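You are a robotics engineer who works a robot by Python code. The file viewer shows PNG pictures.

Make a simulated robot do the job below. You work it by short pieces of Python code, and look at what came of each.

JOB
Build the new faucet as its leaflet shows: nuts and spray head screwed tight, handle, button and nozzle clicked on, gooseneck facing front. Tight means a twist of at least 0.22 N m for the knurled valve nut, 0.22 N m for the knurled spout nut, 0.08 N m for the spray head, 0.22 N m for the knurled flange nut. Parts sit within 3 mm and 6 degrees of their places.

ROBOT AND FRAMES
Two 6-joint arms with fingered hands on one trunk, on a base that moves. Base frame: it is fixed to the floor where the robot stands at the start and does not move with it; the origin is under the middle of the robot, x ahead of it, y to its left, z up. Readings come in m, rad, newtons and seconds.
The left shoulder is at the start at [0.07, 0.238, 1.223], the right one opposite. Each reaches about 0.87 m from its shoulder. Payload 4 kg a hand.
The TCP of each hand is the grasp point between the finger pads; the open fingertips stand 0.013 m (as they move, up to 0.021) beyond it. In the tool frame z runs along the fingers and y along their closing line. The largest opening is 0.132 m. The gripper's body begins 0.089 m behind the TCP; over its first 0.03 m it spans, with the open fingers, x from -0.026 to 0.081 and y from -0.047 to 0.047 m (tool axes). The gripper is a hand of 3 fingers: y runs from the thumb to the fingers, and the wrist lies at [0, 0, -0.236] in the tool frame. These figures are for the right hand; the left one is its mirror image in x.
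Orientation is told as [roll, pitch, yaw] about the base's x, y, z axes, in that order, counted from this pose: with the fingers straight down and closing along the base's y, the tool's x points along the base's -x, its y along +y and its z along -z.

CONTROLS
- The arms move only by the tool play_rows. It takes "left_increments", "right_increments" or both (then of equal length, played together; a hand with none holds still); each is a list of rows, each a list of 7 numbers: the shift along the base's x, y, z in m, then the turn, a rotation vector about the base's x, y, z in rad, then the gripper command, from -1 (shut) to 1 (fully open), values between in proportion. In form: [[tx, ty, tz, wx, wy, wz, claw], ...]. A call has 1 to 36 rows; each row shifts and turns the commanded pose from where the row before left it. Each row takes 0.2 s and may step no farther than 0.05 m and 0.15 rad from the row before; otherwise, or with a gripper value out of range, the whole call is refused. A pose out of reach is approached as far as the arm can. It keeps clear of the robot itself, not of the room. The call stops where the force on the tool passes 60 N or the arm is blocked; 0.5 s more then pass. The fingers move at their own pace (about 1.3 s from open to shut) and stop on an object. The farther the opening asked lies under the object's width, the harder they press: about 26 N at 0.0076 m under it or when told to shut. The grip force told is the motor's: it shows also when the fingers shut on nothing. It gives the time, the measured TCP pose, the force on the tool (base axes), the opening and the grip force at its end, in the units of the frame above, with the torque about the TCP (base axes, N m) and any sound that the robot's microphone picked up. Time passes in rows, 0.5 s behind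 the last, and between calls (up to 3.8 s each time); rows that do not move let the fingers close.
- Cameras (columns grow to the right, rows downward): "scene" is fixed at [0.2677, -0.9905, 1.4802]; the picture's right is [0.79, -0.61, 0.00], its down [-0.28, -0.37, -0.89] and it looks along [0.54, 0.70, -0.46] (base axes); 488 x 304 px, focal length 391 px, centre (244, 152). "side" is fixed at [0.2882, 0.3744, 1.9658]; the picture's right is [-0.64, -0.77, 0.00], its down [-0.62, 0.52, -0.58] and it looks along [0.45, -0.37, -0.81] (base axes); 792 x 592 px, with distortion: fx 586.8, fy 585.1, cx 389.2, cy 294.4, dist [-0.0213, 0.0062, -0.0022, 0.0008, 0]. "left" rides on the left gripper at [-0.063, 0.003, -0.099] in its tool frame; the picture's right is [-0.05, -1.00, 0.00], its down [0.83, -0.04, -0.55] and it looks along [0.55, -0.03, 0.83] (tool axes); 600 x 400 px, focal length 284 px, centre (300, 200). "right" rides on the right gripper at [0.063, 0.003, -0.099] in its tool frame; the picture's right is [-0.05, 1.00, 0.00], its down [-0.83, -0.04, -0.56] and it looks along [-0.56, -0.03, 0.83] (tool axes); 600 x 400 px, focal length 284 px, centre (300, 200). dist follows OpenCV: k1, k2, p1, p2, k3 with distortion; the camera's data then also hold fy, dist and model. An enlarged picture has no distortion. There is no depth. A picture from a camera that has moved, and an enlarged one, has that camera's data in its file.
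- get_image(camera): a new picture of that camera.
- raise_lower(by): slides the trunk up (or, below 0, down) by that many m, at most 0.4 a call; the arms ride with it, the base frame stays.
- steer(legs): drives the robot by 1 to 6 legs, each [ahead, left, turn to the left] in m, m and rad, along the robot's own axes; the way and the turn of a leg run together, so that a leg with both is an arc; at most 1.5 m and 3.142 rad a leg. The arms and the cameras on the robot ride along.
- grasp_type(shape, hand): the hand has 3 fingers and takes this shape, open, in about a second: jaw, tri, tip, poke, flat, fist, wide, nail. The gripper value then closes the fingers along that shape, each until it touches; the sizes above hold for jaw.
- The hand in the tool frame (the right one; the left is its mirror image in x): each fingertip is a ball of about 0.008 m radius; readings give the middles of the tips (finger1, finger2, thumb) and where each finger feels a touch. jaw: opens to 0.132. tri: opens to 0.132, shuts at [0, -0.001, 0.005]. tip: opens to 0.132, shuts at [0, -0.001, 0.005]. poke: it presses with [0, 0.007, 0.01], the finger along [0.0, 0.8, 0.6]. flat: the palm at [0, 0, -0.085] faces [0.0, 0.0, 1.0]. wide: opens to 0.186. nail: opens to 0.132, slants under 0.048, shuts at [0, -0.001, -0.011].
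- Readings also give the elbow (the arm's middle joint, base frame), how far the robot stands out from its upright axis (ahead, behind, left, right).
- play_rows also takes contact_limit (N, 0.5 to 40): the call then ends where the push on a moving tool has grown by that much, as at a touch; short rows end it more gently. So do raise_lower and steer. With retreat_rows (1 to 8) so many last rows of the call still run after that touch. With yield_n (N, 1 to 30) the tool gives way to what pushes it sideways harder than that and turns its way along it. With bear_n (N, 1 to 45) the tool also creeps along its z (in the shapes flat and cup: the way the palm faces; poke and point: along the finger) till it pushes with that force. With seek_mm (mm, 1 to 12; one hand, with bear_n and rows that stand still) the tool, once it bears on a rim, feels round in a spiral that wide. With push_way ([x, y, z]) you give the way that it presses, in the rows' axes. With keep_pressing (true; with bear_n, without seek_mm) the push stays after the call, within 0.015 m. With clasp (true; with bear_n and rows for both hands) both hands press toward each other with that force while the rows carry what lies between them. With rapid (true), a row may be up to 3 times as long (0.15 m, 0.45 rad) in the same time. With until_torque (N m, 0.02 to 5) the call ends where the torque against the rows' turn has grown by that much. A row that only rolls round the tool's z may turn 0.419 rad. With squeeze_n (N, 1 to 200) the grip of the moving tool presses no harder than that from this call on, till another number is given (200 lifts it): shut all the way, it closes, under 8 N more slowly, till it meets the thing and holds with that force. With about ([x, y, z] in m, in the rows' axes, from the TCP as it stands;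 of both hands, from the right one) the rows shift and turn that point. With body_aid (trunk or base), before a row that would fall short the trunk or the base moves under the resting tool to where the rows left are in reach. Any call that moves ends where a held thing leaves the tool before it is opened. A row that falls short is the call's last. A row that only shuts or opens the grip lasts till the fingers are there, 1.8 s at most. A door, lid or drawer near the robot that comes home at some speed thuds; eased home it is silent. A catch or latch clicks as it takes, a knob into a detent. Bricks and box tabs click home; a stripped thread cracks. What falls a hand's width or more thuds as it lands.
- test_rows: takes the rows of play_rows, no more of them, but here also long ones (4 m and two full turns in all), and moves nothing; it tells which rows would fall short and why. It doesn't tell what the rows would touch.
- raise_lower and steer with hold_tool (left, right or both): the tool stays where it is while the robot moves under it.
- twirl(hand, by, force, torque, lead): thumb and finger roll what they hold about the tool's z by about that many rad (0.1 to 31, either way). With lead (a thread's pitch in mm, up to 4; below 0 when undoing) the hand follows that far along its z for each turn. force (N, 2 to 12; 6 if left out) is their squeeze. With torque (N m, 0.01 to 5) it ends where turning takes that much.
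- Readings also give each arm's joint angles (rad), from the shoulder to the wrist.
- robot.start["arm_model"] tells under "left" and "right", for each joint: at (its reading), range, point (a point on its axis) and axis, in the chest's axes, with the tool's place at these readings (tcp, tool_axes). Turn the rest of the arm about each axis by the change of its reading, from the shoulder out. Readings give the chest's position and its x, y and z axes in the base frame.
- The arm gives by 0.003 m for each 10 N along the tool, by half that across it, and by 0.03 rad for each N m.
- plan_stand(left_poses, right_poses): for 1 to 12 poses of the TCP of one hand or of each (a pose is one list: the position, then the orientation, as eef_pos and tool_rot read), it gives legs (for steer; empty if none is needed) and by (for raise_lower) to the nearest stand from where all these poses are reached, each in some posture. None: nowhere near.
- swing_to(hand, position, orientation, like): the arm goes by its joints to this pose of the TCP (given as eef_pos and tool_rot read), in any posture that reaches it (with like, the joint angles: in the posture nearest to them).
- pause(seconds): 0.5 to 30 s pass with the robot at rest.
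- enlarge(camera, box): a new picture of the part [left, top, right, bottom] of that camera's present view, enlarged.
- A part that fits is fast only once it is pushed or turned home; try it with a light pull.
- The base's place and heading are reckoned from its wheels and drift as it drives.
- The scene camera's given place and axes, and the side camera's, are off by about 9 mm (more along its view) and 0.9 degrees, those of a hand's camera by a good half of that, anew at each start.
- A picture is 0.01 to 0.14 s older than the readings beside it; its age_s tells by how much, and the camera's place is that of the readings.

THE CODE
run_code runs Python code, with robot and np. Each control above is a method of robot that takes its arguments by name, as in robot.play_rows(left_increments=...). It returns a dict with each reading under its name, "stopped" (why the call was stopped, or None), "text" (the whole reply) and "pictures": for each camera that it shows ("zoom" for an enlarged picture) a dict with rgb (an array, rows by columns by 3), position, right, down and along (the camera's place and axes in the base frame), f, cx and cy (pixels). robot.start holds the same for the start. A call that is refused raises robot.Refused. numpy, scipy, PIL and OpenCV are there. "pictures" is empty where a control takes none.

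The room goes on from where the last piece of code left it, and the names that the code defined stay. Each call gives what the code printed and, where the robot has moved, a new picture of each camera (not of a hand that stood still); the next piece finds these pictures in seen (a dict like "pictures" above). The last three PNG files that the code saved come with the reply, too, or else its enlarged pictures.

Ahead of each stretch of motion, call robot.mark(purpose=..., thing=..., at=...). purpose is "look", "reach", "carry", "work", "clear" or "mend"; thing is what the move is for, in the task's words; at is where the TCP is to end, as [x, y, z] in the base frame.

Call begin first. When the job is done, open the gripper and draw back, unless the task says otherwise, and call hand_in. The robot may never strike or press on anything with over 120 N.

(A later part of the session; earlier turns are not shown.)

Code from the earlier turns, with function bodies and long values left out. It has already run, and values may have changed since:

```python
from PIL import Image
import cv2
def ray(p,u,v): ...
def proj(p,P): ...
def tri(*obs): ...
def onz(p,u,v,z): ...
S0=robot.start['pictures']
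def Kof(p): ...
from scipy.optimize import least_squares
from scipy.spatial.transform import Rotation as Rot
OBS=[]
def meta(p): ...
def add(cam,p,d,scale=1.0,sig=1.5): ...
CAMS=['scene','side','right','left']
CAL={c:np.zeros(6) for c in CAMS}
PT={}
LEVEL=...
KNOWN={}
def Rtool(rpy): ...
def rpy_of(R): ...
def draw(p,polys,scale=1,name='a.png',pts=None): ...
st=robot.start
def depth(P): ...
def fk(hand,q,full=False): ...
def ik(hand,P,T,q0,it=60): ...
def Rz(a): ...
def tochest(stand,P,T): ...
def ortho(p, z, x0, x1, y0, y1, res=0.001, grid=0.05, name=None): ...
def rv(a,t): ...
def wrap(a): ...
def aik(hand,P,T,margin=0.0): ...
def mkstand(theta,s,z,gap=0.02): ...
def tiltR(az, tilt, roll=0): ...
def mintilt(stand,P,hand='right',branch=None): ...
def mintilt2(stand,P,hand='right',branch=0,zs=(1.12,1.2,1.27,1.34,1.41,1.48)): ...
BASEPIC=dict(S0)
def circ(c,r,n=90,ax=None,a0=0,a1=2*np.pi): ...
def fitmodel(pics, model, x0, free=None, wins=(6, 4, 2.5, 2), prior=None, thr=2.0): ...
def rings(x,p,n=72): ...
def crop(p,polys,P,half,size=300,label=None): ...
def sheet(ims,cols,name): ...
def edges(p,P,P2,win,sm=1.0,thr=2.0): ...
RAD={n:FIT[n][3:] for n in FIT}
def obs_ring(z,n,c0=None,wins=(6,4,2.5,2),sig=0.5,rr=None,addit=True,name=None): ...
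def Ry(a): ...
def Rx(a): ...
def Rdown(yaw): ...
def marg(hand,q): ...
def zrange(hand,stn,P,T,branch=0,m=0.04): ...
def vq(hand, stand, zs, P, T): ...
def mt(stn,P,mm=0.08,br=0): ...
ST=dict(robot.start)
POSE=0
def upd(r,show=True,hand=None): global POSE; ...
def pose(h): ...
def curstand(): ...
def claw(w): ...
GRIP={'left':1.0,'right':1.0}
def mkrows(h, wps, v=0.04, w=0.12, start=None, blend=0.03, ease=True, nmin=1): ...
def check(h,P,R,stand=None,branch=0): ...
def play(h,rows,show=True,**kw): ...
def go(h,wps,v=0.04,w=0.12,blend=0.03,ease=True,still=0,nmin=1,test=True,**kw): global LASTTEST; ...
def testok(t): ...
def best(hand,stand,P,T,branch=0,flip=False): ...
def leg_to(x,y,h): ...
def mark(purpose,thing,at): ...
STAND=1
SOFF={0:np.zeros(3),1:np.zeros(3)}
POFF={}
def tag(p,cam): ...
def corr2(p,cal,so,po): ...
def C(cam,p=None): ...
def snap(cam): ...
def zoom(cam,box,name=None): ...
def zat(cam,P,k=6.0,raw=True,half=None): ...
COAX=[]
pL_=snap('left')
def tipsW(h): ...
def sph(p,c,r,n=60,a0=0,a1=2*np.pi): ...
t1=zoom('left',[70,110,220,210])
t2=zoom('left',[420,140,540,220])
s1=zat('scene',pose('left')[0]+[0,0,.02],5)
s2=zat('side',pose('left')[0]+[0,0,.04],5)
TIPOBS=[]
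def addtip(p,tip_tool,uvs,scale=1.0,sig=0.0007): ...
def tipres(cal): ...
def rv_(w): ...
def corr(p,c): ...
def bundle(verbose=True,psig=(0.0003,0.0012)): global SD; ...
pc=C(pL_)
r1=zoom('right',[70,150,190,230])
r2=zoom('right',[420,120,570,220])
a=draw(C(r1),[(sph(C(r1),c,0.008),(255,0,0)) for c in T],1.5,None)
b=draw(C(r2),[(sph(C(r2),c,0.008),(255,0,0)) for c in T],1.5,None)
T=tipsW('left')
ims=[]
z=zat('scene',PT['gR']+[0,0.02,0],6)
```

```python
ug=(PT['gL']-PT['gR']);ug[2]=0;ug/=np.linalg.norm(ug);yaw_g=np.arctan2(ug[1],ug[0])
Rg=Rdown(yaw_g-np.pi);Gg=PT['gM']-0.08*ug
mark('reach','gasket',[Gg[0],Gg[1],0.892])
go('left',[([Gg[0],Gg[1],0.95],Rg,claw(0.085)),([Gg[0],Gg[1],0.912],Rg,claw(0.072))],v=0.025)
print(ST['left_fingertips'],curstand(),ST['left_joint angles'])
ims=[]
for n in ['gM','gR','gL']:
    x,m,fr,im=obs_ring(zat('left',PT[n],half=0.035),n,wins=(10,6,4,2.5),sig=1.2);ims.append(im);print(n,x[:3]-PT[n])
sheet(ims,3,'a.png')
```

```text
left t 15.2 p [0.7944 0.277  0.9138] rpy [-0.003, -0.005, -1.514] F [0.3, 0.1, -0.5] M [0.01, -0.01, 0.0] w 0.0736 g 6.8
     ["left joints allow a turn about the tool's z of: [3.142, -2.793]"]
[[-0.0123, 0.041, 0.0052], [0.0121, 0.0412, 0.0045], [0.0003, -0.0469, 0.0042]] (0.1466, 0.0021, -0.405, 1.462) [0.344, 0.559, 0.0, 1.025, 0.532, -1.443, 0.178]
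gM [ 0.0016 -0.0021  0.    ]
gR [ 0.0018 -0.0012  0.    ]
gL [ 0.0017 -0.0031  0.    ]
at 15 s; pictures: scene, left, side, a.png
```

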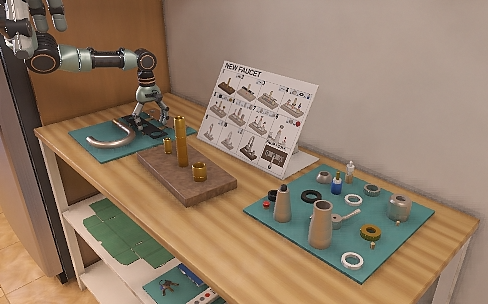

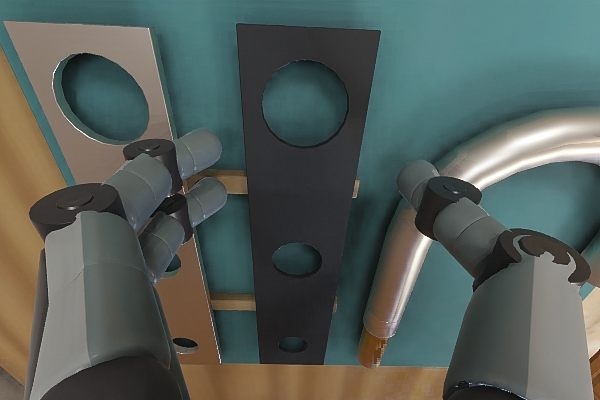

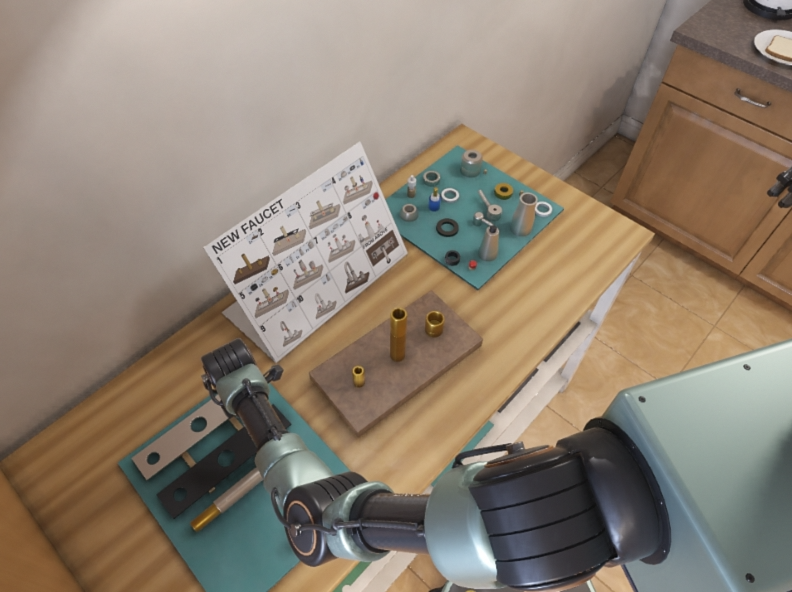

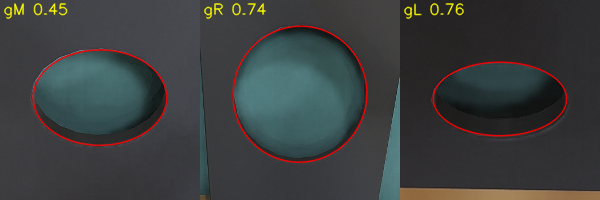

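```python
r=robot.get_image(camera='left');print(r.keys(),r['text'])
p=r['pictures']['left'];print(meta(p));print(meta(seen['left']))
def toolcam(p,h):
    tp,tR=pose(h);return (p['position']-tp)@tR,np.stack([p['right'],p['down'],p['along']],0)@tR
print(toolcam(p,'left'))
tp,tR=np.array(st['left_eef_pos']),Rtool(st['left_tool_rot']);q=S0['left'];print((q['position']-tp)@tR,np.stack([q['right'],q['down'],q['along']],0)@tR)
bundle()
for n in ['gL','gM','gR','pM','PL','PM','PR','mL_fr','B_nl','w1']: print(n,PT[n],SD[n])
T=tipsW('left');pc=C(snap('left'))
draw(pc,[(sph(pc,c,0.008),(255,0,0)) for c in T]+[(circ(PT[n],RAD[n][0]),(255,0,0)) for n in ['gL','gM','gR','pL','pM','pR']],2,'a.png')
s1=zat('scene',pose('left')[0]+[0,0,.0],6)
draw(C(s1),[(sph(C(s1),c,0.008),(255,0,0)) for c in T],2,'b.png');
```

```text
dict_keys(['stopped', 'text', 'taken', 'pictures']) taken
{'position': array([0.8008, 0.2139, 1.0111]), 'right': array([-0.9942, -0.1081,  0.0024]), 'down': array([-0.0888,  0.8295,  0.5514]), 'along': array([-0.0616,  0.5479, -0.8342]), 'f': 283.5, 'cx': 300.0, 'cy': 200.0, 'age_s': 0.114}
{'position': array([0.8008, 0.2139, 1.0111]), 'right': array([-0.9942, -0.1081,  0.0024]), 'down': array([-0.0888,  0.8295,  0.5514]), 'along': array([-0.0616,  0.5479, -0.8342]), 'f': 283.5, 'cx': 300.0, 'cy': 200.0, 'age_s': 0.114}
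(array([-0.0638,  0.0025, -0.097 ]), array([[-0.0515, -0.9987,  0.0009],
       [ 0.8304, -0.0432, -0.5554],
       [ 0.5547, -0.0279,  0.8315]]))
[-0.0631  0.0035 -0.098 ] [[-0.0509 -0.9987 -0.0001]
 [ 0.8326 -0.0425 -0.5522]
 [ 0.5515 -0.0282  0.8338]]
cost 34.1 dof 238 tip rms 0.60
right [-0.0021 -0.0026 -0.0039 -0.0043 -0.0032  0.0025] +- [0.0004 0.0004 0.0006 0.0017 0.0015 0.0017]
left [-0.0041  0.0055 -0.0033 -0.0004 -0.0065  0.0099] +- [0.0007 0.0004 0.0006 0.0026 0.0039 0.0026]
stands {0: array([ 0.0006, -0.0011, -0.0005])} last poses [(('right', 3, 1), array([-0.    ,  0.    ,  0.    , -0.0006, -0.0004,  0.0007])), (('left', 4, 1), array([ 0.0004,  0.0005, -0.    , -0.0012,  0.0006,  0.0001]))]
gL [0.7866 0.4589 0.8811] [0.0007 0.0009 0.0008]
gM [0.7919 0.357  0.8812] [0.0006 0.0008 0.0008]
gR [0.7974 0.2551 0.8811] [0.0005 0.0007 0.0008]
pM [0.8856 0.363  0.8831] [0.0006 0.0008 0.0009]
PL [0.7498 0.0642 0.9434] [0.0006 0.0006 0.0007]
PM [ 0.7475 -0.0378  1.0505] [0.0007 0.0007 0.0007]
PR [ 0.7455 -0.1397  0.9383] [0.0008 0.0007 0.0007]
mL_fr [0.9423 0.2048 0.8663] [0.0012 0.0012 0.0012]
B_nl [0.667  0.1318 0.8921] [0.0009 0.001  0.0009]
w1 [ 1.0344 -0.4652  0.8771] [0.0015 0.001  0.0011]
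at 15 s; pictures: a.png, b.png
```

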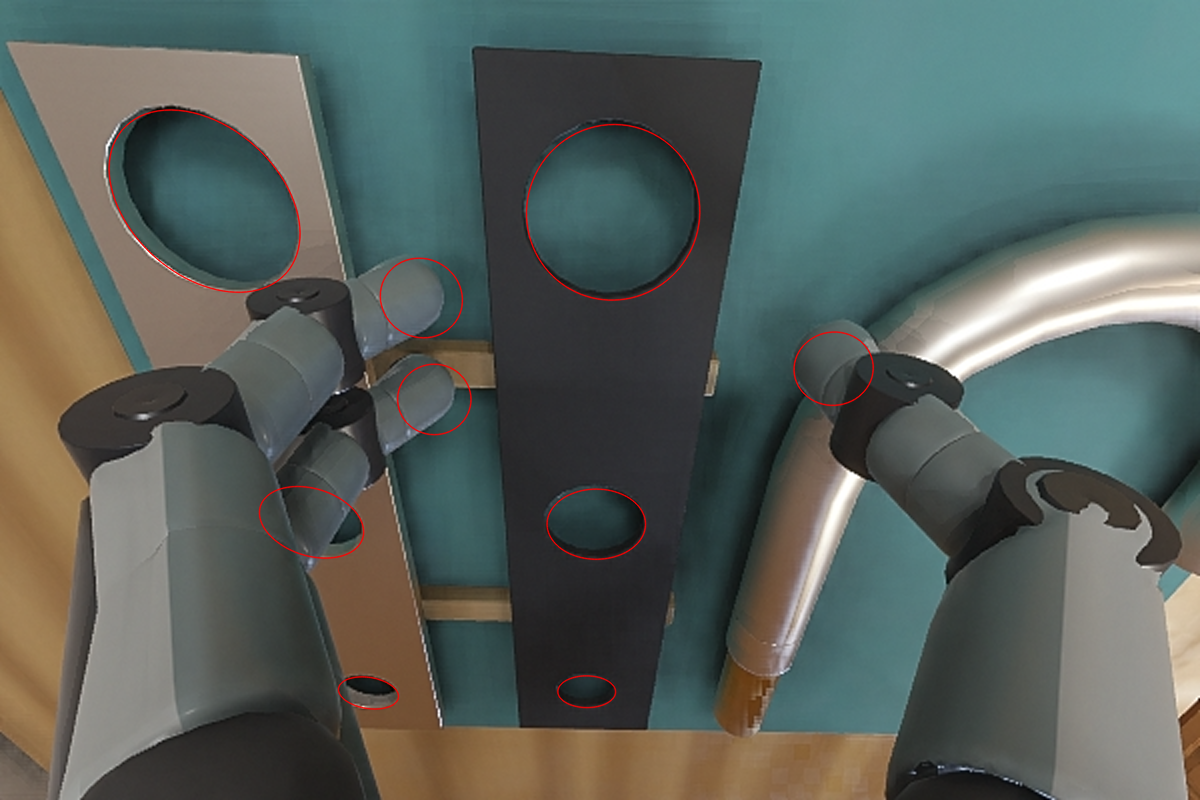

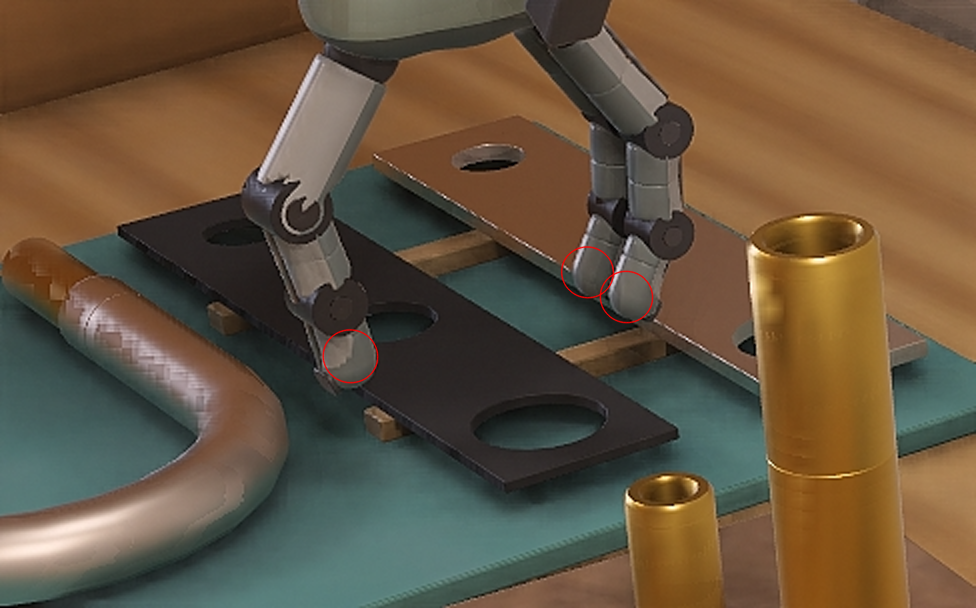

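```python
print(meta({k:v for k,v in r1.items() if k in('position','right','along','tcp')}))
p=robot.get_image(camera='right')['pictures']['right'];print(meta(p));print(ST['right_eef_pos'],ST['right_tool_rot'],ST['right_joint angles'],ST['chest position'],ST['chest axes'])
print(toolcam(p,'right'))
q=r1;tp,tR=r1['tcp'];print((q['position']-tp)@tR,np.stack([q['right'],q['down'],q['along']],0)@tR)
q=t1;tp,tR=t1['tcp'];print((q['position']-tp)@tR,np.stack([q['right'],q['down'],q['along']],0)@tR)
tp,tR=np.array(st['right_eef_pos']),Rtool(st['right_tool_rot']);q=S0['right'];print((q['position']-tp)@tR,np.stack([q['right'],q['down'],q['along']],0)@tR)
t=robot.test_rows(left_increments=[[0,0,0,0,0,0,GRIP['left']]]);print(t['text'])
t=robot.test_rows(left_increments=[[0,0,-0.01,0,0,0,GRIP['left']]]);print(t['text'])
print(tipsW('left'))
```

```text
{'position': array([ 0.2978, -0.4568,  1.5011]), 'right': array([0.4416, 0.8972, 0.    ]), 'along': array([ 0.4962, -0.2442, -0.8331]), 'tcp': (array([ 0.3533, -0.483 ,  1.3995]), array([[-0.9191,  0.394 , -0.0004],
       [ 0.394 ,  0.9191, -0.0009],
       [ 0.    , -0.001 , -1.    ]]))}
{'position': array([ 0.2977, -0.4569,  1.501 ]), 'right': array([0.4416, 0.8973, 0.    ]), 'down': array([ 0.7474, -0.3679,  0.5531]), 'along': array([ 0.4964, -0.2442, -0.8331]), 'f': 283.5, 'cx': 300.0, 'cy': 200.0, 'age_s': 0.097}
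[0.3533, -0.4831, 1.3995] [-0.001, 0.0, -0.405] [0.091, 2.428, 0.0, 2.07, -0.747, 1.285, 1.904] [0.1514, 0.0013, 1.462] [[0.9191, -0.394, -0.002], [0.394, 0.9191, -0.0002], [0.0019, -0.0006, 1.0]]
(array([ 0.0614,  0.0021, -0.1015]), array([[-0.0523,  0.9987, -0.001 ],
       [-0.8319, -0.0442, -0.5531],
       [-0.5525, -0.028 ,  0.8331]]))
[ 0.0613  0.0021 -0.1016] [[-0.0524  0.9986 -0.001 ]
 [-0.832  -0.0442 -0.553 ]
 [-0.5523 -0.0281  0.8331]]
[-0.0627  0.0014 -0.0985] [[-0.0518 -0.9987 -0.0006]
 [ 0.8318 -0.0428 -0.5535]
 [ 0.5527 -0.0292  0.8328]]
[ 0.0636  0.0036 -0.1005] [[-0.0532  0.9986 -0.0002]
 [-0.8292 -0.0443 -0.5573]
 [-0.5565 -0.0296  0.8303]]
every row is in reach
left fingertips at the last pose, as now bent (base frame): [[0.836, 0.268, 0.907], [0.834, 0.292, 0.907], [0.747, 0.275, 0.907]]
every row is in reach
left fingertips at the last pose, as now bent (base frame): [[0.836, 0.268, 0.897], [0.834, 0.292, 0.897], [0.747, 0.275, 0.897]]
[[0.836  0.267  0.9085]
 [0.8348 0.2914 0.9091]
 [0.7475 0.2746 0.9097]]
at 15 s; pictures: scene, side
```

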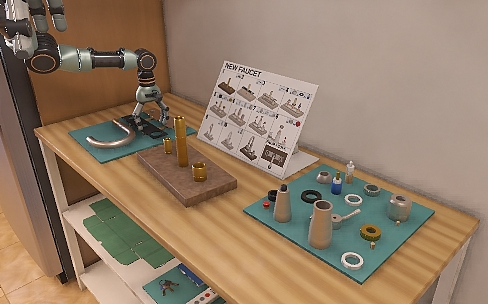

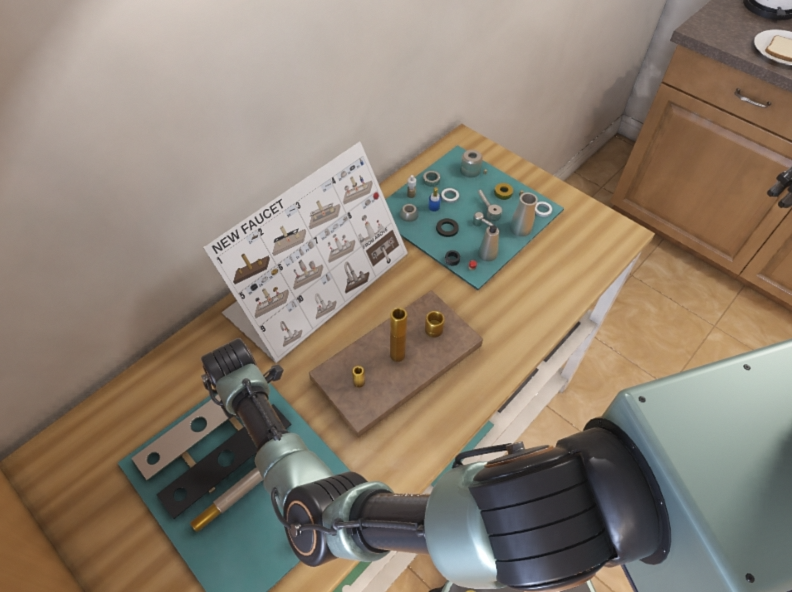

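```python
s3,c3=np.sin(np.radians(3)),np.cos(np.radians(3));sa,ca=2/np.sqrt(13),3/np.sqrt(13)
MOUNT={'right':(np.array([0.063,0.0033,-0.099]),np.array([[-s3,c3,0],[-ca*c3,-ca*s3,-sa],[-sa*c3,-sa*s3,ca]]).T),
       'left':(np.array([-0.063,0.0033,-0.099]),np.array([[-s3,-c3,0],[ca*c3,-ca*s3,-sa],[sa*c3,-sa*s3,ca]]).T)}
def tcp_from(p,h):
    Rc=np.stack([p['right'],p['down'],p['along']],1);U,_,Vt=np.linalg.svd(Rc);R=U@Vt@MOUNT[h][1].T
    return np.array(p['position'])-R@MOUNT[h][0],R
def tag(p,cam):
    p['cam']=cam;p['stand']=0 if cam in('scene','side') else STAND;p['pose']=POSE
    if cam in('left','right'): p['tcp']=tcp_from(p,cam)
    return p
def pose(h):
    if BASEPIC[h].get('pose')!=POSE: snap(h)
    p,R=tcp_from(BASEPIC[h],h);return p.copy(),R.copy()
def upd(r,show=True,hand=None):
    global POSE
    for k,v in r.items():
        if k not in('pictures',): ST[k]=v
    POSE+=1
    if show:
        extra=[l for l in r['text'].split('\n') if not l.startswith(('left_','right_','time_s','trunk travel','robot x','stands out','chest ','left joints allow','right joints allow'))]
        for h in ([hand] if hand else ['left','right']):
            p,R=pose(h)
            print(h[0],'t',ST['time_s'],'p',p,'rpy',rpy_of(R).round(3),'F',ST[h+'_wrist_force'],'M',ST[h+'_moment'],'w',ST[h+'_width'],'g',ST[h+'_grasp_force'])
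        if r.get('stopped') or extra: print('   STOP:' if r.get('stopped') else '   ',r.get('stopped') or '',extra)
    return r
TIPOBS.clear()
for q in (t1,t2,r1,r2): q['tcp']=tcp_from(q,q['cam'])
addtip(t1,[-0.012,0.074,0.005],[(320,88),(380,98),(430,122),(470,172),(481,220),(470,265)],1.5)
addtip(t1,[0.012,0.074,0.005],[(430,392),(480,402),(520,425),(550,465),(555,500)],1.5)
addtip(t2,[0,-0.075,0.004],[(u-900,v) for u,v in [(1166,320),(1178,268),(1215,225),(1270,192),(1340,174),(1400,171)]],1.5)
addtip(r1,[0,-0.075,0.004],[(460,204),(525,205),(590,220),(640,250),(675,290),(688,340)],1.5)
addtip(r2,[0.012,0.074,0.005],[(u-900,v) for u,v in [(1315,91),(1260,100),(1205,125),(1165,170),(1154,215),(1162,260)]],1.5)
addtip(r2,[-0.012,0.074,0.005],[(u-900,v) for u,v in [(1205,387),(1160,392),(1115,415),(1085,455),(1077,495)]],1.5)
tp,tR=t1['tcp'];KNOWN['tipA']=(tp+tR@[0,-.075,.004],0.001);KNOWN['tipB']=(tp+tR@[-.012,.074,.005],0.001)
bundle()
for n in ['gL','gM','gR','pM','PL','PM','PR','mL_fr','B_nl','w1']: print(n,PT[n],SD[n])
print(pose('left')[0],rpy_of(pose('left')[1]))
```

```text
cost 33.9 dof 238 tip rms 0.65
right [-0.003   0.0002 -0.0047 -0.0026 -0.0028  0.0002] +- [0.0004 0.0004 0.0006 0.0017 0.0015 0.0016]
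left [-0.0023  0.0052 -0.0031 -0.001  -0.0046  0.0076] +- [0.0007 0.0005 0.0006 0.0026 0.0037 0.0026]
stands {0: array([-0.0012, -0.0012,  0.0003])} last poses [(('right', 3, 1), array([-0.    ,  0.    , -0.    , -0.0005, -0.0004,  0.0002])), (('left', 4, 1), array([ 0.0003,  0.0005, -0.    , -0.0013,  0.0006,  0.0001]))]
gL [0.7842 0.4587 0.881 ] [0.0007 0.001  0.0009]
gM [0.7898 0.3568 0.881 ] [0.0006 0.0008 0.0008]
gR [0.7956 0.2549 0.881 ] [0.0005 0.0007 0.0009]
pM [0.8834 0.3631 0.883 ] [0.0006 0.0009 0.001 ]
PL [0.7485 0.0639 0.9439] [0.0006 0.0007 0.0008]
PM [ 0.7466 -0.0381  1.0511] [0.0007 0.0007 0.0008]
PR [ 0.7448 -0.1401  0.939 ] [0.0008 0.0007 0.0008]
mL_fr [0.9405 0.2049 0.8666] [0.0013 0.0012 0.0012]
B_nl [0.6654 0.1312 0.8927] [0.0009 0.001  0.001 ]
w1 [ 1.0346 -0.465   0.8776] [0.0015 0.001  0.0011]
[0.7938 0.2762 0.9119] [-0.0022 -0.0041 -1.5149]
at 15 s; pictures: none, as the robot has not moved
```

```python
ug=(PT['gL']-PT['gR']);ug[2]=0;ug/=np.linalg.norm(ug);yaw_g=np.arctan2(ug[1],ug[0])
Rg=Rdown(yaw_g-np.pi);Gg=PT['gM']-0.08*ug
def hold(h,g,n=1,**kw): return play(h,[[0,0,0,0,0,0,float(g)]]*n,**kw)
mark('reach','gasket',[Gg[0],Gg[1],0.8835])
r=go('left',[([Gg[0],Gg[1],0.8835],Rg,claw(0.068))],v=0.012,contact_limit=4)
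print(ST['left_fingertips'])
if not r['stopped']:
    hold('left',-1,1,squeeze_n=20)
    print(ST['left_fingertips'])
```

```text
l t 16.9 p [0.7939 0.2773 0.884 ] rpy [-0.002 -0.002 -1.516] F [-0.6, -0.3, 0.6] M [-0.03, -0.01, -0.04] w 0.0696 g 0.0
[[-0.0113, 0.0435, 0.0052], [0.0126, 0.043, 0.0054], [0.0005, -0.0444, 0.004]]
l t 17.9 p [0.7934 0.2779 0.8831] rpy [-0.001 -0.003 -1.517] F [1.8, -2.1, 1.4] M [-0.04, -0.05, -0.11] w 0.0562 g 19.7
[[-0.0123, 0.0372, 0.0053], [0.0119, 0.0373, 0.0053], [-0.0006, -0.0357, 0.0041]]
at 18 s; pictures: scene, left, side
```

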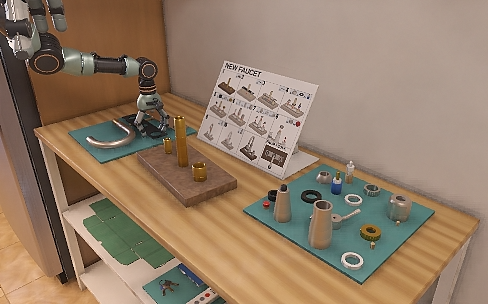

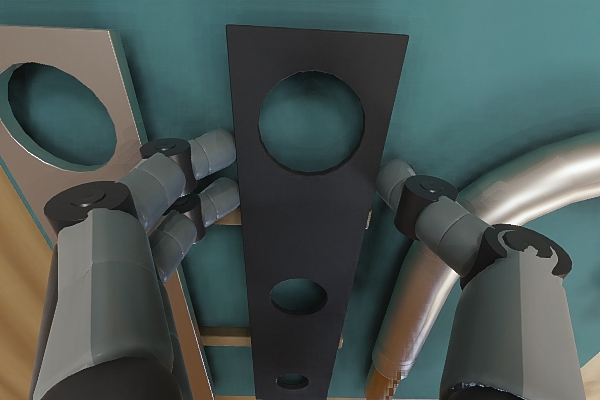

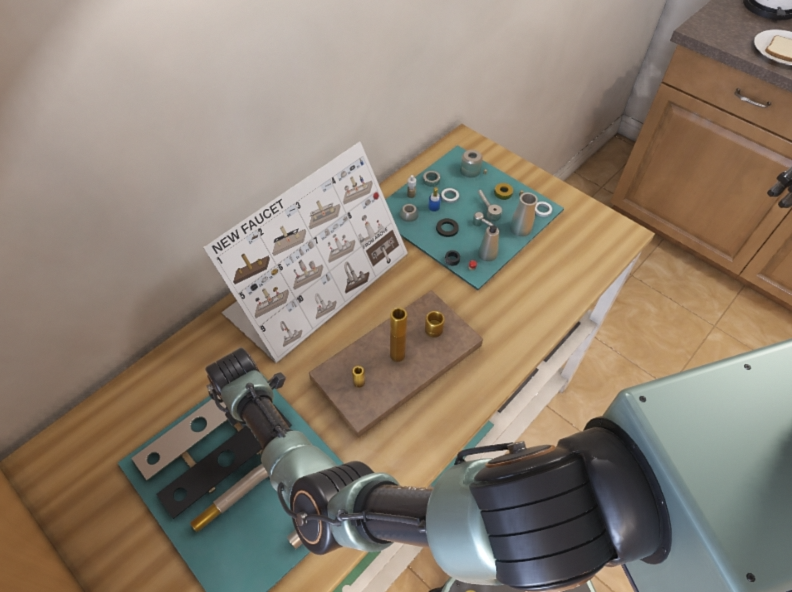

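```python
up=PT['PL']-PT['PR'];up[2]=0;up/=np.linalg.norm(up);yaw_p=np.arctan2(up[1],up[0]);Rp=Rdown(yaw_p-np.pi)
Hv=PT['PM']-0.08*up+[0,0,0.02]
print(Hv,yaw_p)
p0,R0_=pose('left')
wps=[(p0+[0,0,0.05],None),([0.80,0.17,1.02],None),([0.795,0.07,Hv[2]],Rp),([0.775,-0.04,Hv[2]],Rp),(Hv,Rp)]
rows,P,R=mkrows('left',wps,v=0.03)
for z in (1.462,1.49): print(z,check('left',P,R,(*curstand()[:3],z)))
print(robot.test_rows(left_increments=rows)['text'])
```

```text
[ 0.7451 -0.1181  1.0711] 1.552450923042643
1.462 (array([0.49, 0.57, 0.54, 0.47, 0.4 , 0.34, 0.28, 0.22, 0.17, 0.13, 0.09, 0.06, 0.05, 0.06, 0.07, 0.08, 0.1 , 0.11, 0.13, 0.14]), array([ 0.6899, -0.2412,  0.    ,  1.1718, -0.1941, -1.8708,  0.4839]))
1.49 (array([0.31, 0.42, 0.57, 0.55, 0.48, 0.42, 0.36, 0.3 , 0.25, 0.21, 0.17, 0.14, 0.13, 0.13, 0.15, 0.16, 0.17, 0.19, 0.19, 0.17]), array([ 0.6713, -0.2333,  0.    ,  1.115 , -0.1868, -1.7958,  0.4912]))
every row is in reach
left fingertips at the last pose, as now bent (base frame): [[0.783, -0.13, 1.066], [0.784, -0.106, 1.067], [0.71, -0.117, 1.068]]
at 18 s; pictures: scene, side
```

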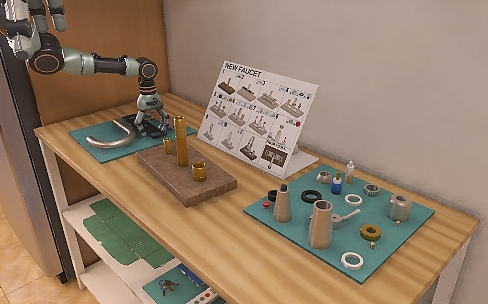

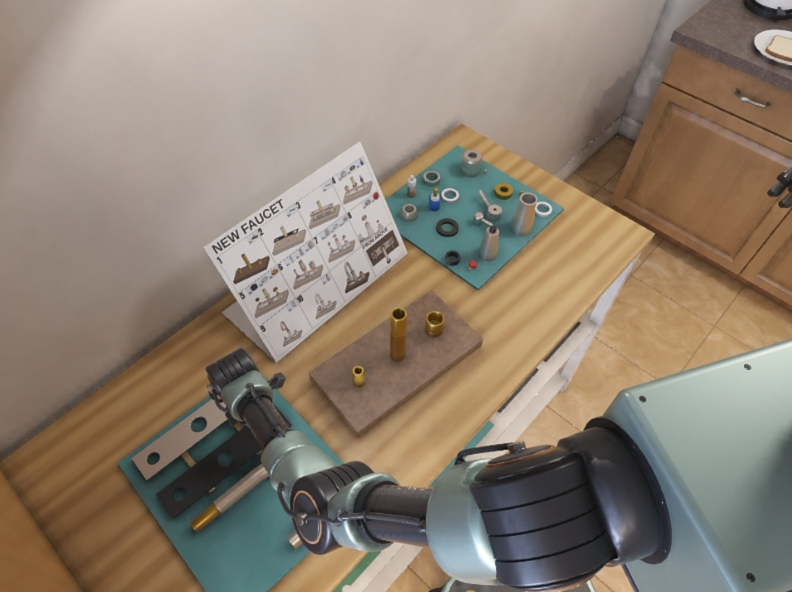

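```python
mark('carry','gasket',Hv)
go('left',[(p0+[0,0,0.05],None),([0.80,0.19,1.0],None)],v=0.03)
def plate_model(rs):
    def f(x,p,n=60):
        R=rv_(x[3:6])@Rz(x[6]);t=np.linspace(0,2*np.pi,n,endpoint=False)
        u=np.stack([np.cos(t),np.sin(t),0*t],1);w=np.stack([-np.sin(t),np.cos(t),0*t],1)
        P=[np.array([o,0,0])+r*u for o,r in zip((0.1018,0,-0.1018),rs)];Tn=[w]*3
        L,W=x[7],x[8];s=np.linspace(-1,1,60)
        for sg in(1,-1): P.append(np.stack([s*L*.98,sg*W+0*s,0*s],1));Tn.append(np.tile([1.,0,0],(60,1)))
        s=np.linspace(-.9,.9,14)
        for sg in(1,-1): P.append(np.stack([sg*L+0*s,s*W,0*s],1));Tn.append(np.tile([0,1.,0],(14,1)))
        P=np.concatenate(P);Tn=np.concatenate(Tn)
        return x[:3]+P@R.T,x[:3]+(P+1e-4*Tn)@R.T
    return f
pm=plate_model((0.0126,0.0165,0.0205))
def dots(p,P,scale=1,name=None,col=(255,0,0)):
    im=cv2.resize(p['rgb'],None,fx=scale,fy=scale,interpolation=cv2.INTER_CUBIC) if scale!=1 else p['rgb'].copy()
    for u,v in proj(p,P)*scale-0.5:
        if abs(u)<1e4 and abs(v)<1e4: cv2.circle(im,(int(u*16),int(v*16)),14,col,-1,cv2.LINE_AA,4)
    if name: Image.fromarray(im).save(name)
    return im
p1,R1=pose('left');d=p1-p0
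x0=np.array([*(PT['gM']+d),0,0,yaw_g*0,yaw_g,0.1345,0.029])
hz=[C(zoom('left',[200,10,425,160+30])),C(zoom('left',[200,230,425,400]))]
full=C(snap('left'))
x,m,fr=fitmodel([full],pm,x0,free=[0,1,2,3,4,5],wins=(8,5,3,2));print(x,m,fr)
x,m,fr=fitmodel(hz,pm,x,free=[0,1,2,3,4,5,7,8],wins=(8,5,3,2));print(x,m,fr,x-x0)
sheet([dots(h,pm(x,h)[0],1.4) for h in hz],2,'a.png')
```

```text
l t 19.9 p [0.8028 0.1915 1.0006] rpy [ 0.001 -0.004 -1.515] F [0.4, 0.3, -0.7] M [-0.06, 0.01, 0.0] w 0.0545 g 18.8
[ 0.7974  0.2709  1.0007  0.0049 -0.1063  0.0154  1.6269  0.1345  0.029 ] 0.47721635947581037 0.6875
[ 0.7969  0.2713  1.0001  0.0073 -0.028   0.0182  1.6269  0.1351  0.0299] 0.25032055766200734 0.76 [-0.0023  0.0008  0.0015  0.0073 -0.028   0.0182  0.      0.0006  0.0009]
at 20 s; pictures: scene, left, side, a.png
```

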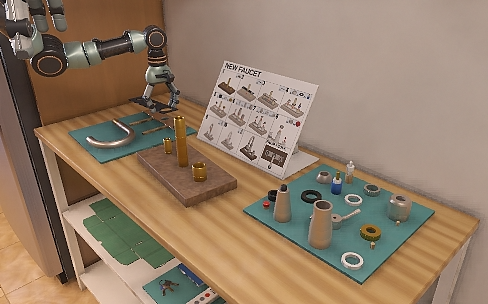

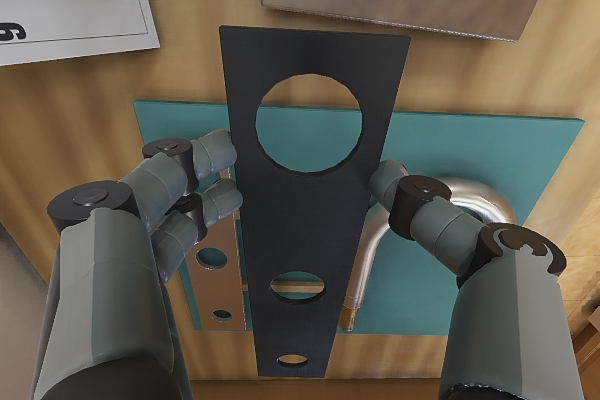

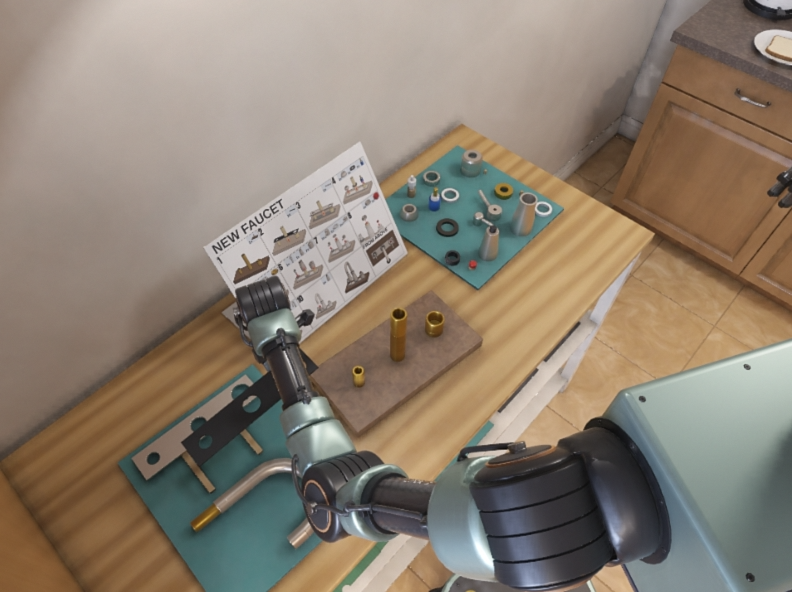

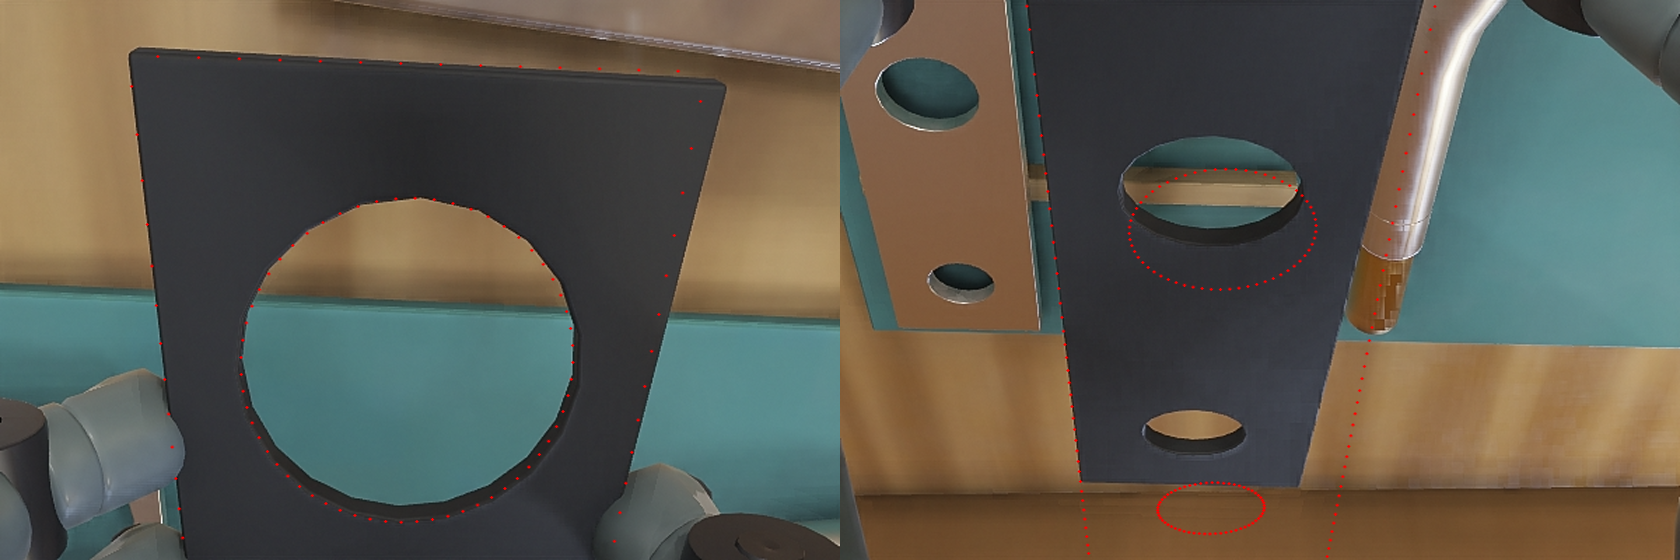

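```python
def pnp_plate(p,pts,x0):
    loc={'L':(0.1018,0),'M':(0,0),'R':(-0.1018,0),'fr':(-1,-1),'nr':(-1,1),'fl':(1,-1),'nl':(1,1)}
    def res(y):
        R=rv_(y[3:6])@Rz(x0[6]);P=np.array([[loc[k][0]*(x0[7] if len(k)==2 else 1),loc[k][1]*x0[8],0] for k in pts])
        return (proj(p,y[:3]+P@R.T)-np.array(list(pts.values()))).ravel()
    s=least_squares(res,x0[:6],x_scale=0.001);x=np.array(x0);x[:6]=s.x;print('pnp rms',np.sqrt(np.mean(s.fun**2)));return x
x=pnp_plate(full,{'L':(292,360),'M':(298,287),'R':(310,123),'fr':(219,28),'nr':(410,38),'fl':(257,376),'nl':(324,377)},x0);print(x)
x,m,fr=fitmodel([full],pm,x,free=[0,1,2,3,4,5],wins=(3,2));print(x,m,fr)
x,m,fr=fitmodel(hz,pm,x,free=[0,1,2,3,4,5,7,8],wins=(5,3,2));print(x,m,fr,x-x0)
sheet([dots(h,pm(x,h)[0],1.4) for h in hz],2,'a.png')
s1=zat('scene',x[:3],4,raw=False);s2=zat('side',x[:3],4,raw=False)
dots(s1,pm(x,s1)[0],2,'b.png');dots(s2,pm(x,s2)[0],1.3,'c.png')
print(ST['left_fingertips'],[k for k in ST if 'touch' in k])
Rpl=rv_(x[3:6])@Rz(x[6]);print('in tool',(x[:3]-p1)@R1,R1.T@Rpl)
```

```text
pnp rms 2.234988632765686
[ 0.7993  0.2701  0.9916 -0.0832 -0.0135 -0.005   1.6269  0.1345  0.029 ]
[ 0.7997  0.27    0.9929 -0.0864 -0.0038 -0.002   1.6269  0.1345  0.029 ] 0.4421544745861991 0.7142857142857143
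[ 0.7992  0.2706  0.9925 -0.0859 -0.0053 -0.0039  1.6269  0.1351  0.0298] 0.2504032651221888 0.7581699346405228 [-0.      0.0001 -0.0061 -0.0859 -0.0053 -0.0039  0.      0.0006  0.0008]
[[-0.0118, 0.0364, 0.0049], [0.0119, 0.0373, 0.0053], [-0.0003, -0.0349, 0.0032]] ['left_touch']
in tool [0.0791 0.0008 0.0078] [[ 0.9966  0.0037  0.0819]
 [ 0.0037 -1.      0.0003]
 [ 0.0819  0.     -0.9966]]
at 20 s; pictures: a.png, b.png, c.png
```

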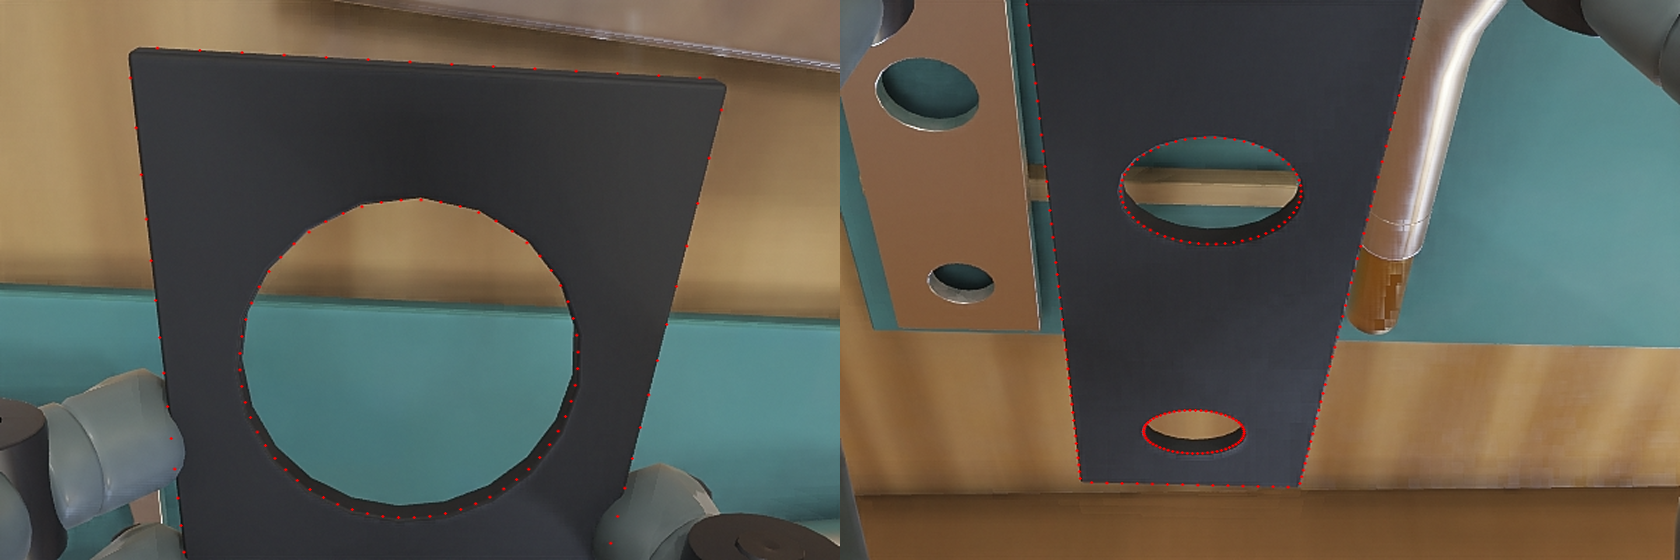

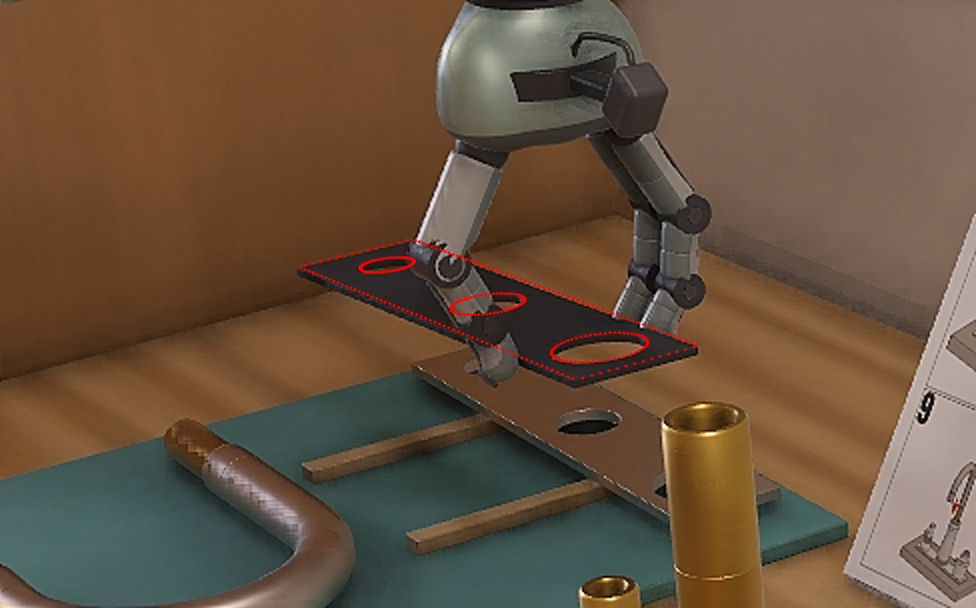

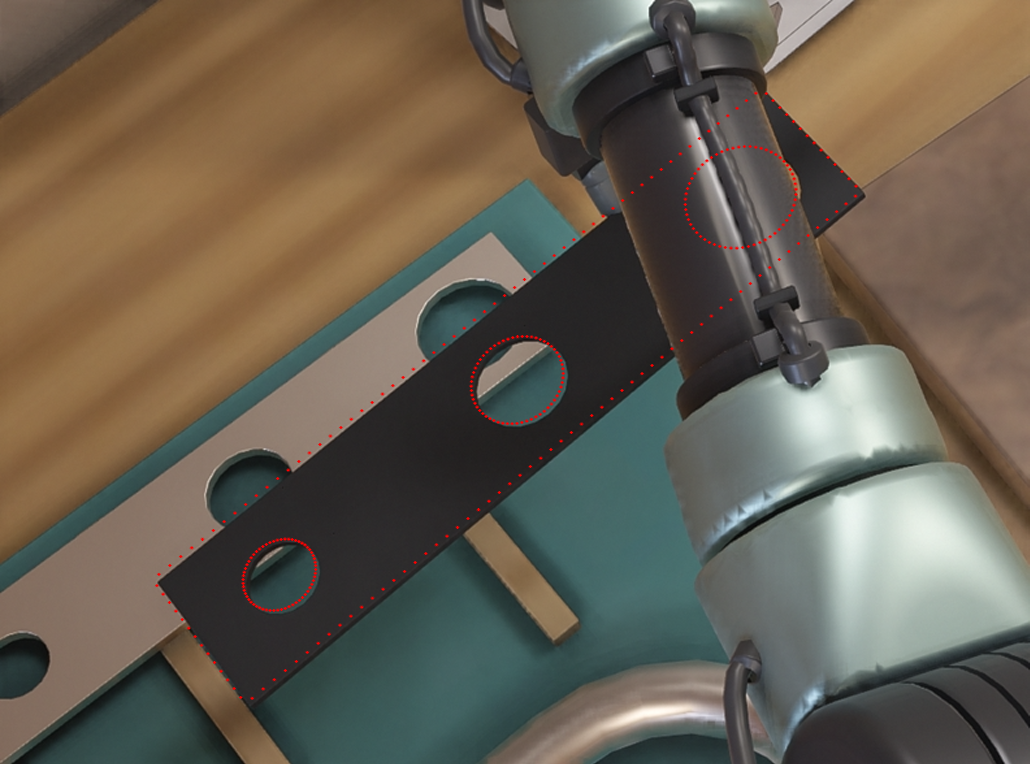

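```python
def intool(h,c,R):
    p,T=pose(h);return (np.array(c)-p)@T,T.T@R
def toolfor(c,R,rel):
    T=R@rel[1].T;return np.array(c)-T@rel[0],T
rel=intool('left',x[:3],Rpl);XG=x.copy()
Hp,HR=toolfor(PT['PM']+[0,0,0.004+0.011],Rz(yaw_p),rel);print(Hp,rpy_of(HR))
wps=[([0.805,0.125,1.045],None),([0.80,0.06,Hp[2]],None),([0.78,-0.04,Hp[2]+0.002],None),(Hp,HR)]
rows,P,R=mkrows('left',wps,v=0.028)
print(check('left',P,R))
t=robot.test_rows(left_increments=rows);print(t['text'])
if testok(t):
    play('left',rows)
    print(curstand(),ST['left_joint angles'],ST['left_touch'])
```

```text
[ 0.7446 -0.1176  1.0674] [ 0.0003  0.082  -1.5854]
(array([0.28, 0.25, 0.2 , 0.16, 0.13, 0.1 , 0.08, 0.08, 0.08, 0.09, 0.1 , 0.11, 0.12, 0.13, 0.13]), array([ 0.7212, -0.2678,  0.    ,  1.0948, -0.2817, -1.8682,  0.4956]))
every row is in reach
left fingertips at the last pose, as now bent (base frame): [[0.779, -0.131, 1.061], [0.78, -0.107, 1.063], [0.708, -0.118, 1.063]]
l t 23.9 p [ 0.7416 -0.1189  1.0657] rpy [ 0.001  0.082 -1.587] F [-0.6, -0.3, 0.1] M [-0.04, 0.04, -0.02] w 0.0543 g 19.8
(0.1466, 0.0021, -0.405, 1.4611) [0.691, -0.279, 0.0, 1.148, -0.297, -1.888, 0.483] [[-0.0111, 0.0308, 0.0057], [0.0113, 0.0317, 0.0046], [-0.0007, -0.0286, 0.0036]]
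at 24 s; pictures: scene, left, side
```

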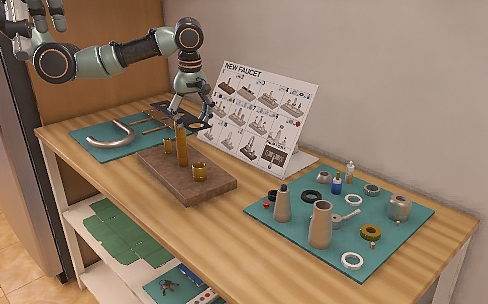

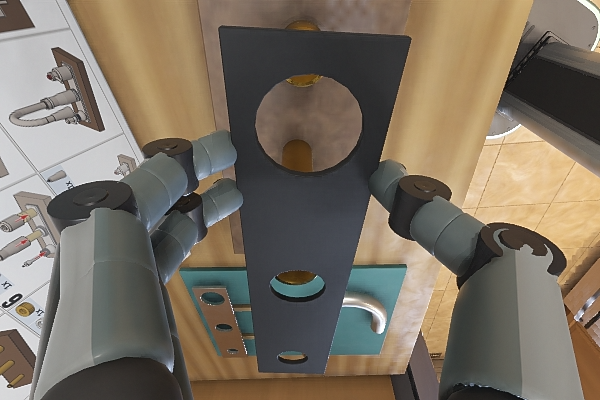

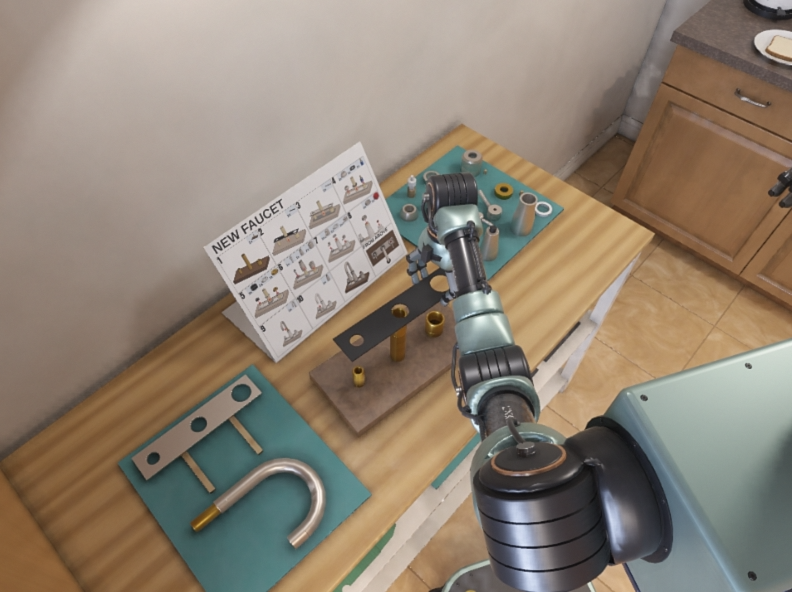

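```python
def plate_fit(x,rel,hand='left',fixed=True,show=True,boxes=([200,10,425,160+30],[200,230,425,400])):
    p,T=pose(hand);x=x.copy();x[:3]=p+T@rel[0];x[3:6]=Rot.from_matrix(T@rel[1]@Rz(-x[6])).as_rotvec()
    full=C(snap(hand));hz=[C(zoom(hand,b)) for b in boxes]
    x,m,fr=fitmodel([full],pm,x,free=[0,1,2,3,4,5],wins=(5,4,3,2))
    x,m,fr=fitmodel(hz,pm,x,free=[0,1,2,3,4,5],wins=(5,3,2));print('hand ',x[:6],round(m,2),round(fr,2))
    ims=[dots(h,pm(x,h)[0],1.4) for h in hz];sheet(ims,2,'a.png');xf=None
    if fixed:
        s1=zat('scene',x[:3],5,raw=False);s2=zat('side',x[:3],4.5,raw=False)
        xf,m,fr=fitmodel([s1,s2],pm,x,free=[0,1,2,3,4,5],wins=(5,3,2));print('fixed',xf[:6],round(m,2),round(fr,2))
        PP=np.concatenate([circ(PT[n],RAD[n][1],40) for n in('PL','PM','PR')])
        dots(s1,np.concatenate([pm(xf,s1)[0],PP]),2,'b.png');dots(s2,np.concatenate([pm(xf,s2)[0],PP]),1.3,'c.png')
    for xx in (x,xf):
        if xx is None: continue
        R=rv_(xx[3:6])@Rz(xx[6]);print('  holes-posts mm',[((xx[:3]+R@[o,0,0]-PT[n])*1000).round(1).tolist() for o,n in zip((.1018,0,-.1018),('PL','PM','PR'))])
    return x,xf
xh,xf=plate_fit(XG,rel)
```

```text
hand  [ 0.7437 -0.0395  1.0632 -0.0145 -0.0028 -0.0768] 0.32 0.74
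fixed [ 0.7445 -0.0395  1.062  -0.0137 -0.0635 -0.0751] 0.34 0.67
  holes-posts mm [[-2.7, -1.6, 117.9], [-2.9, -1.4, 12.1], [-3.1, -1.1, 125.7]]
  holes-posts mm [[-2.0, -1.6, 116.6], [-2.1, -1.4, 10.9], [-2.2, -1.1, 124.5]]
at 24 s; pictures: a.png, b.png, c.png
```

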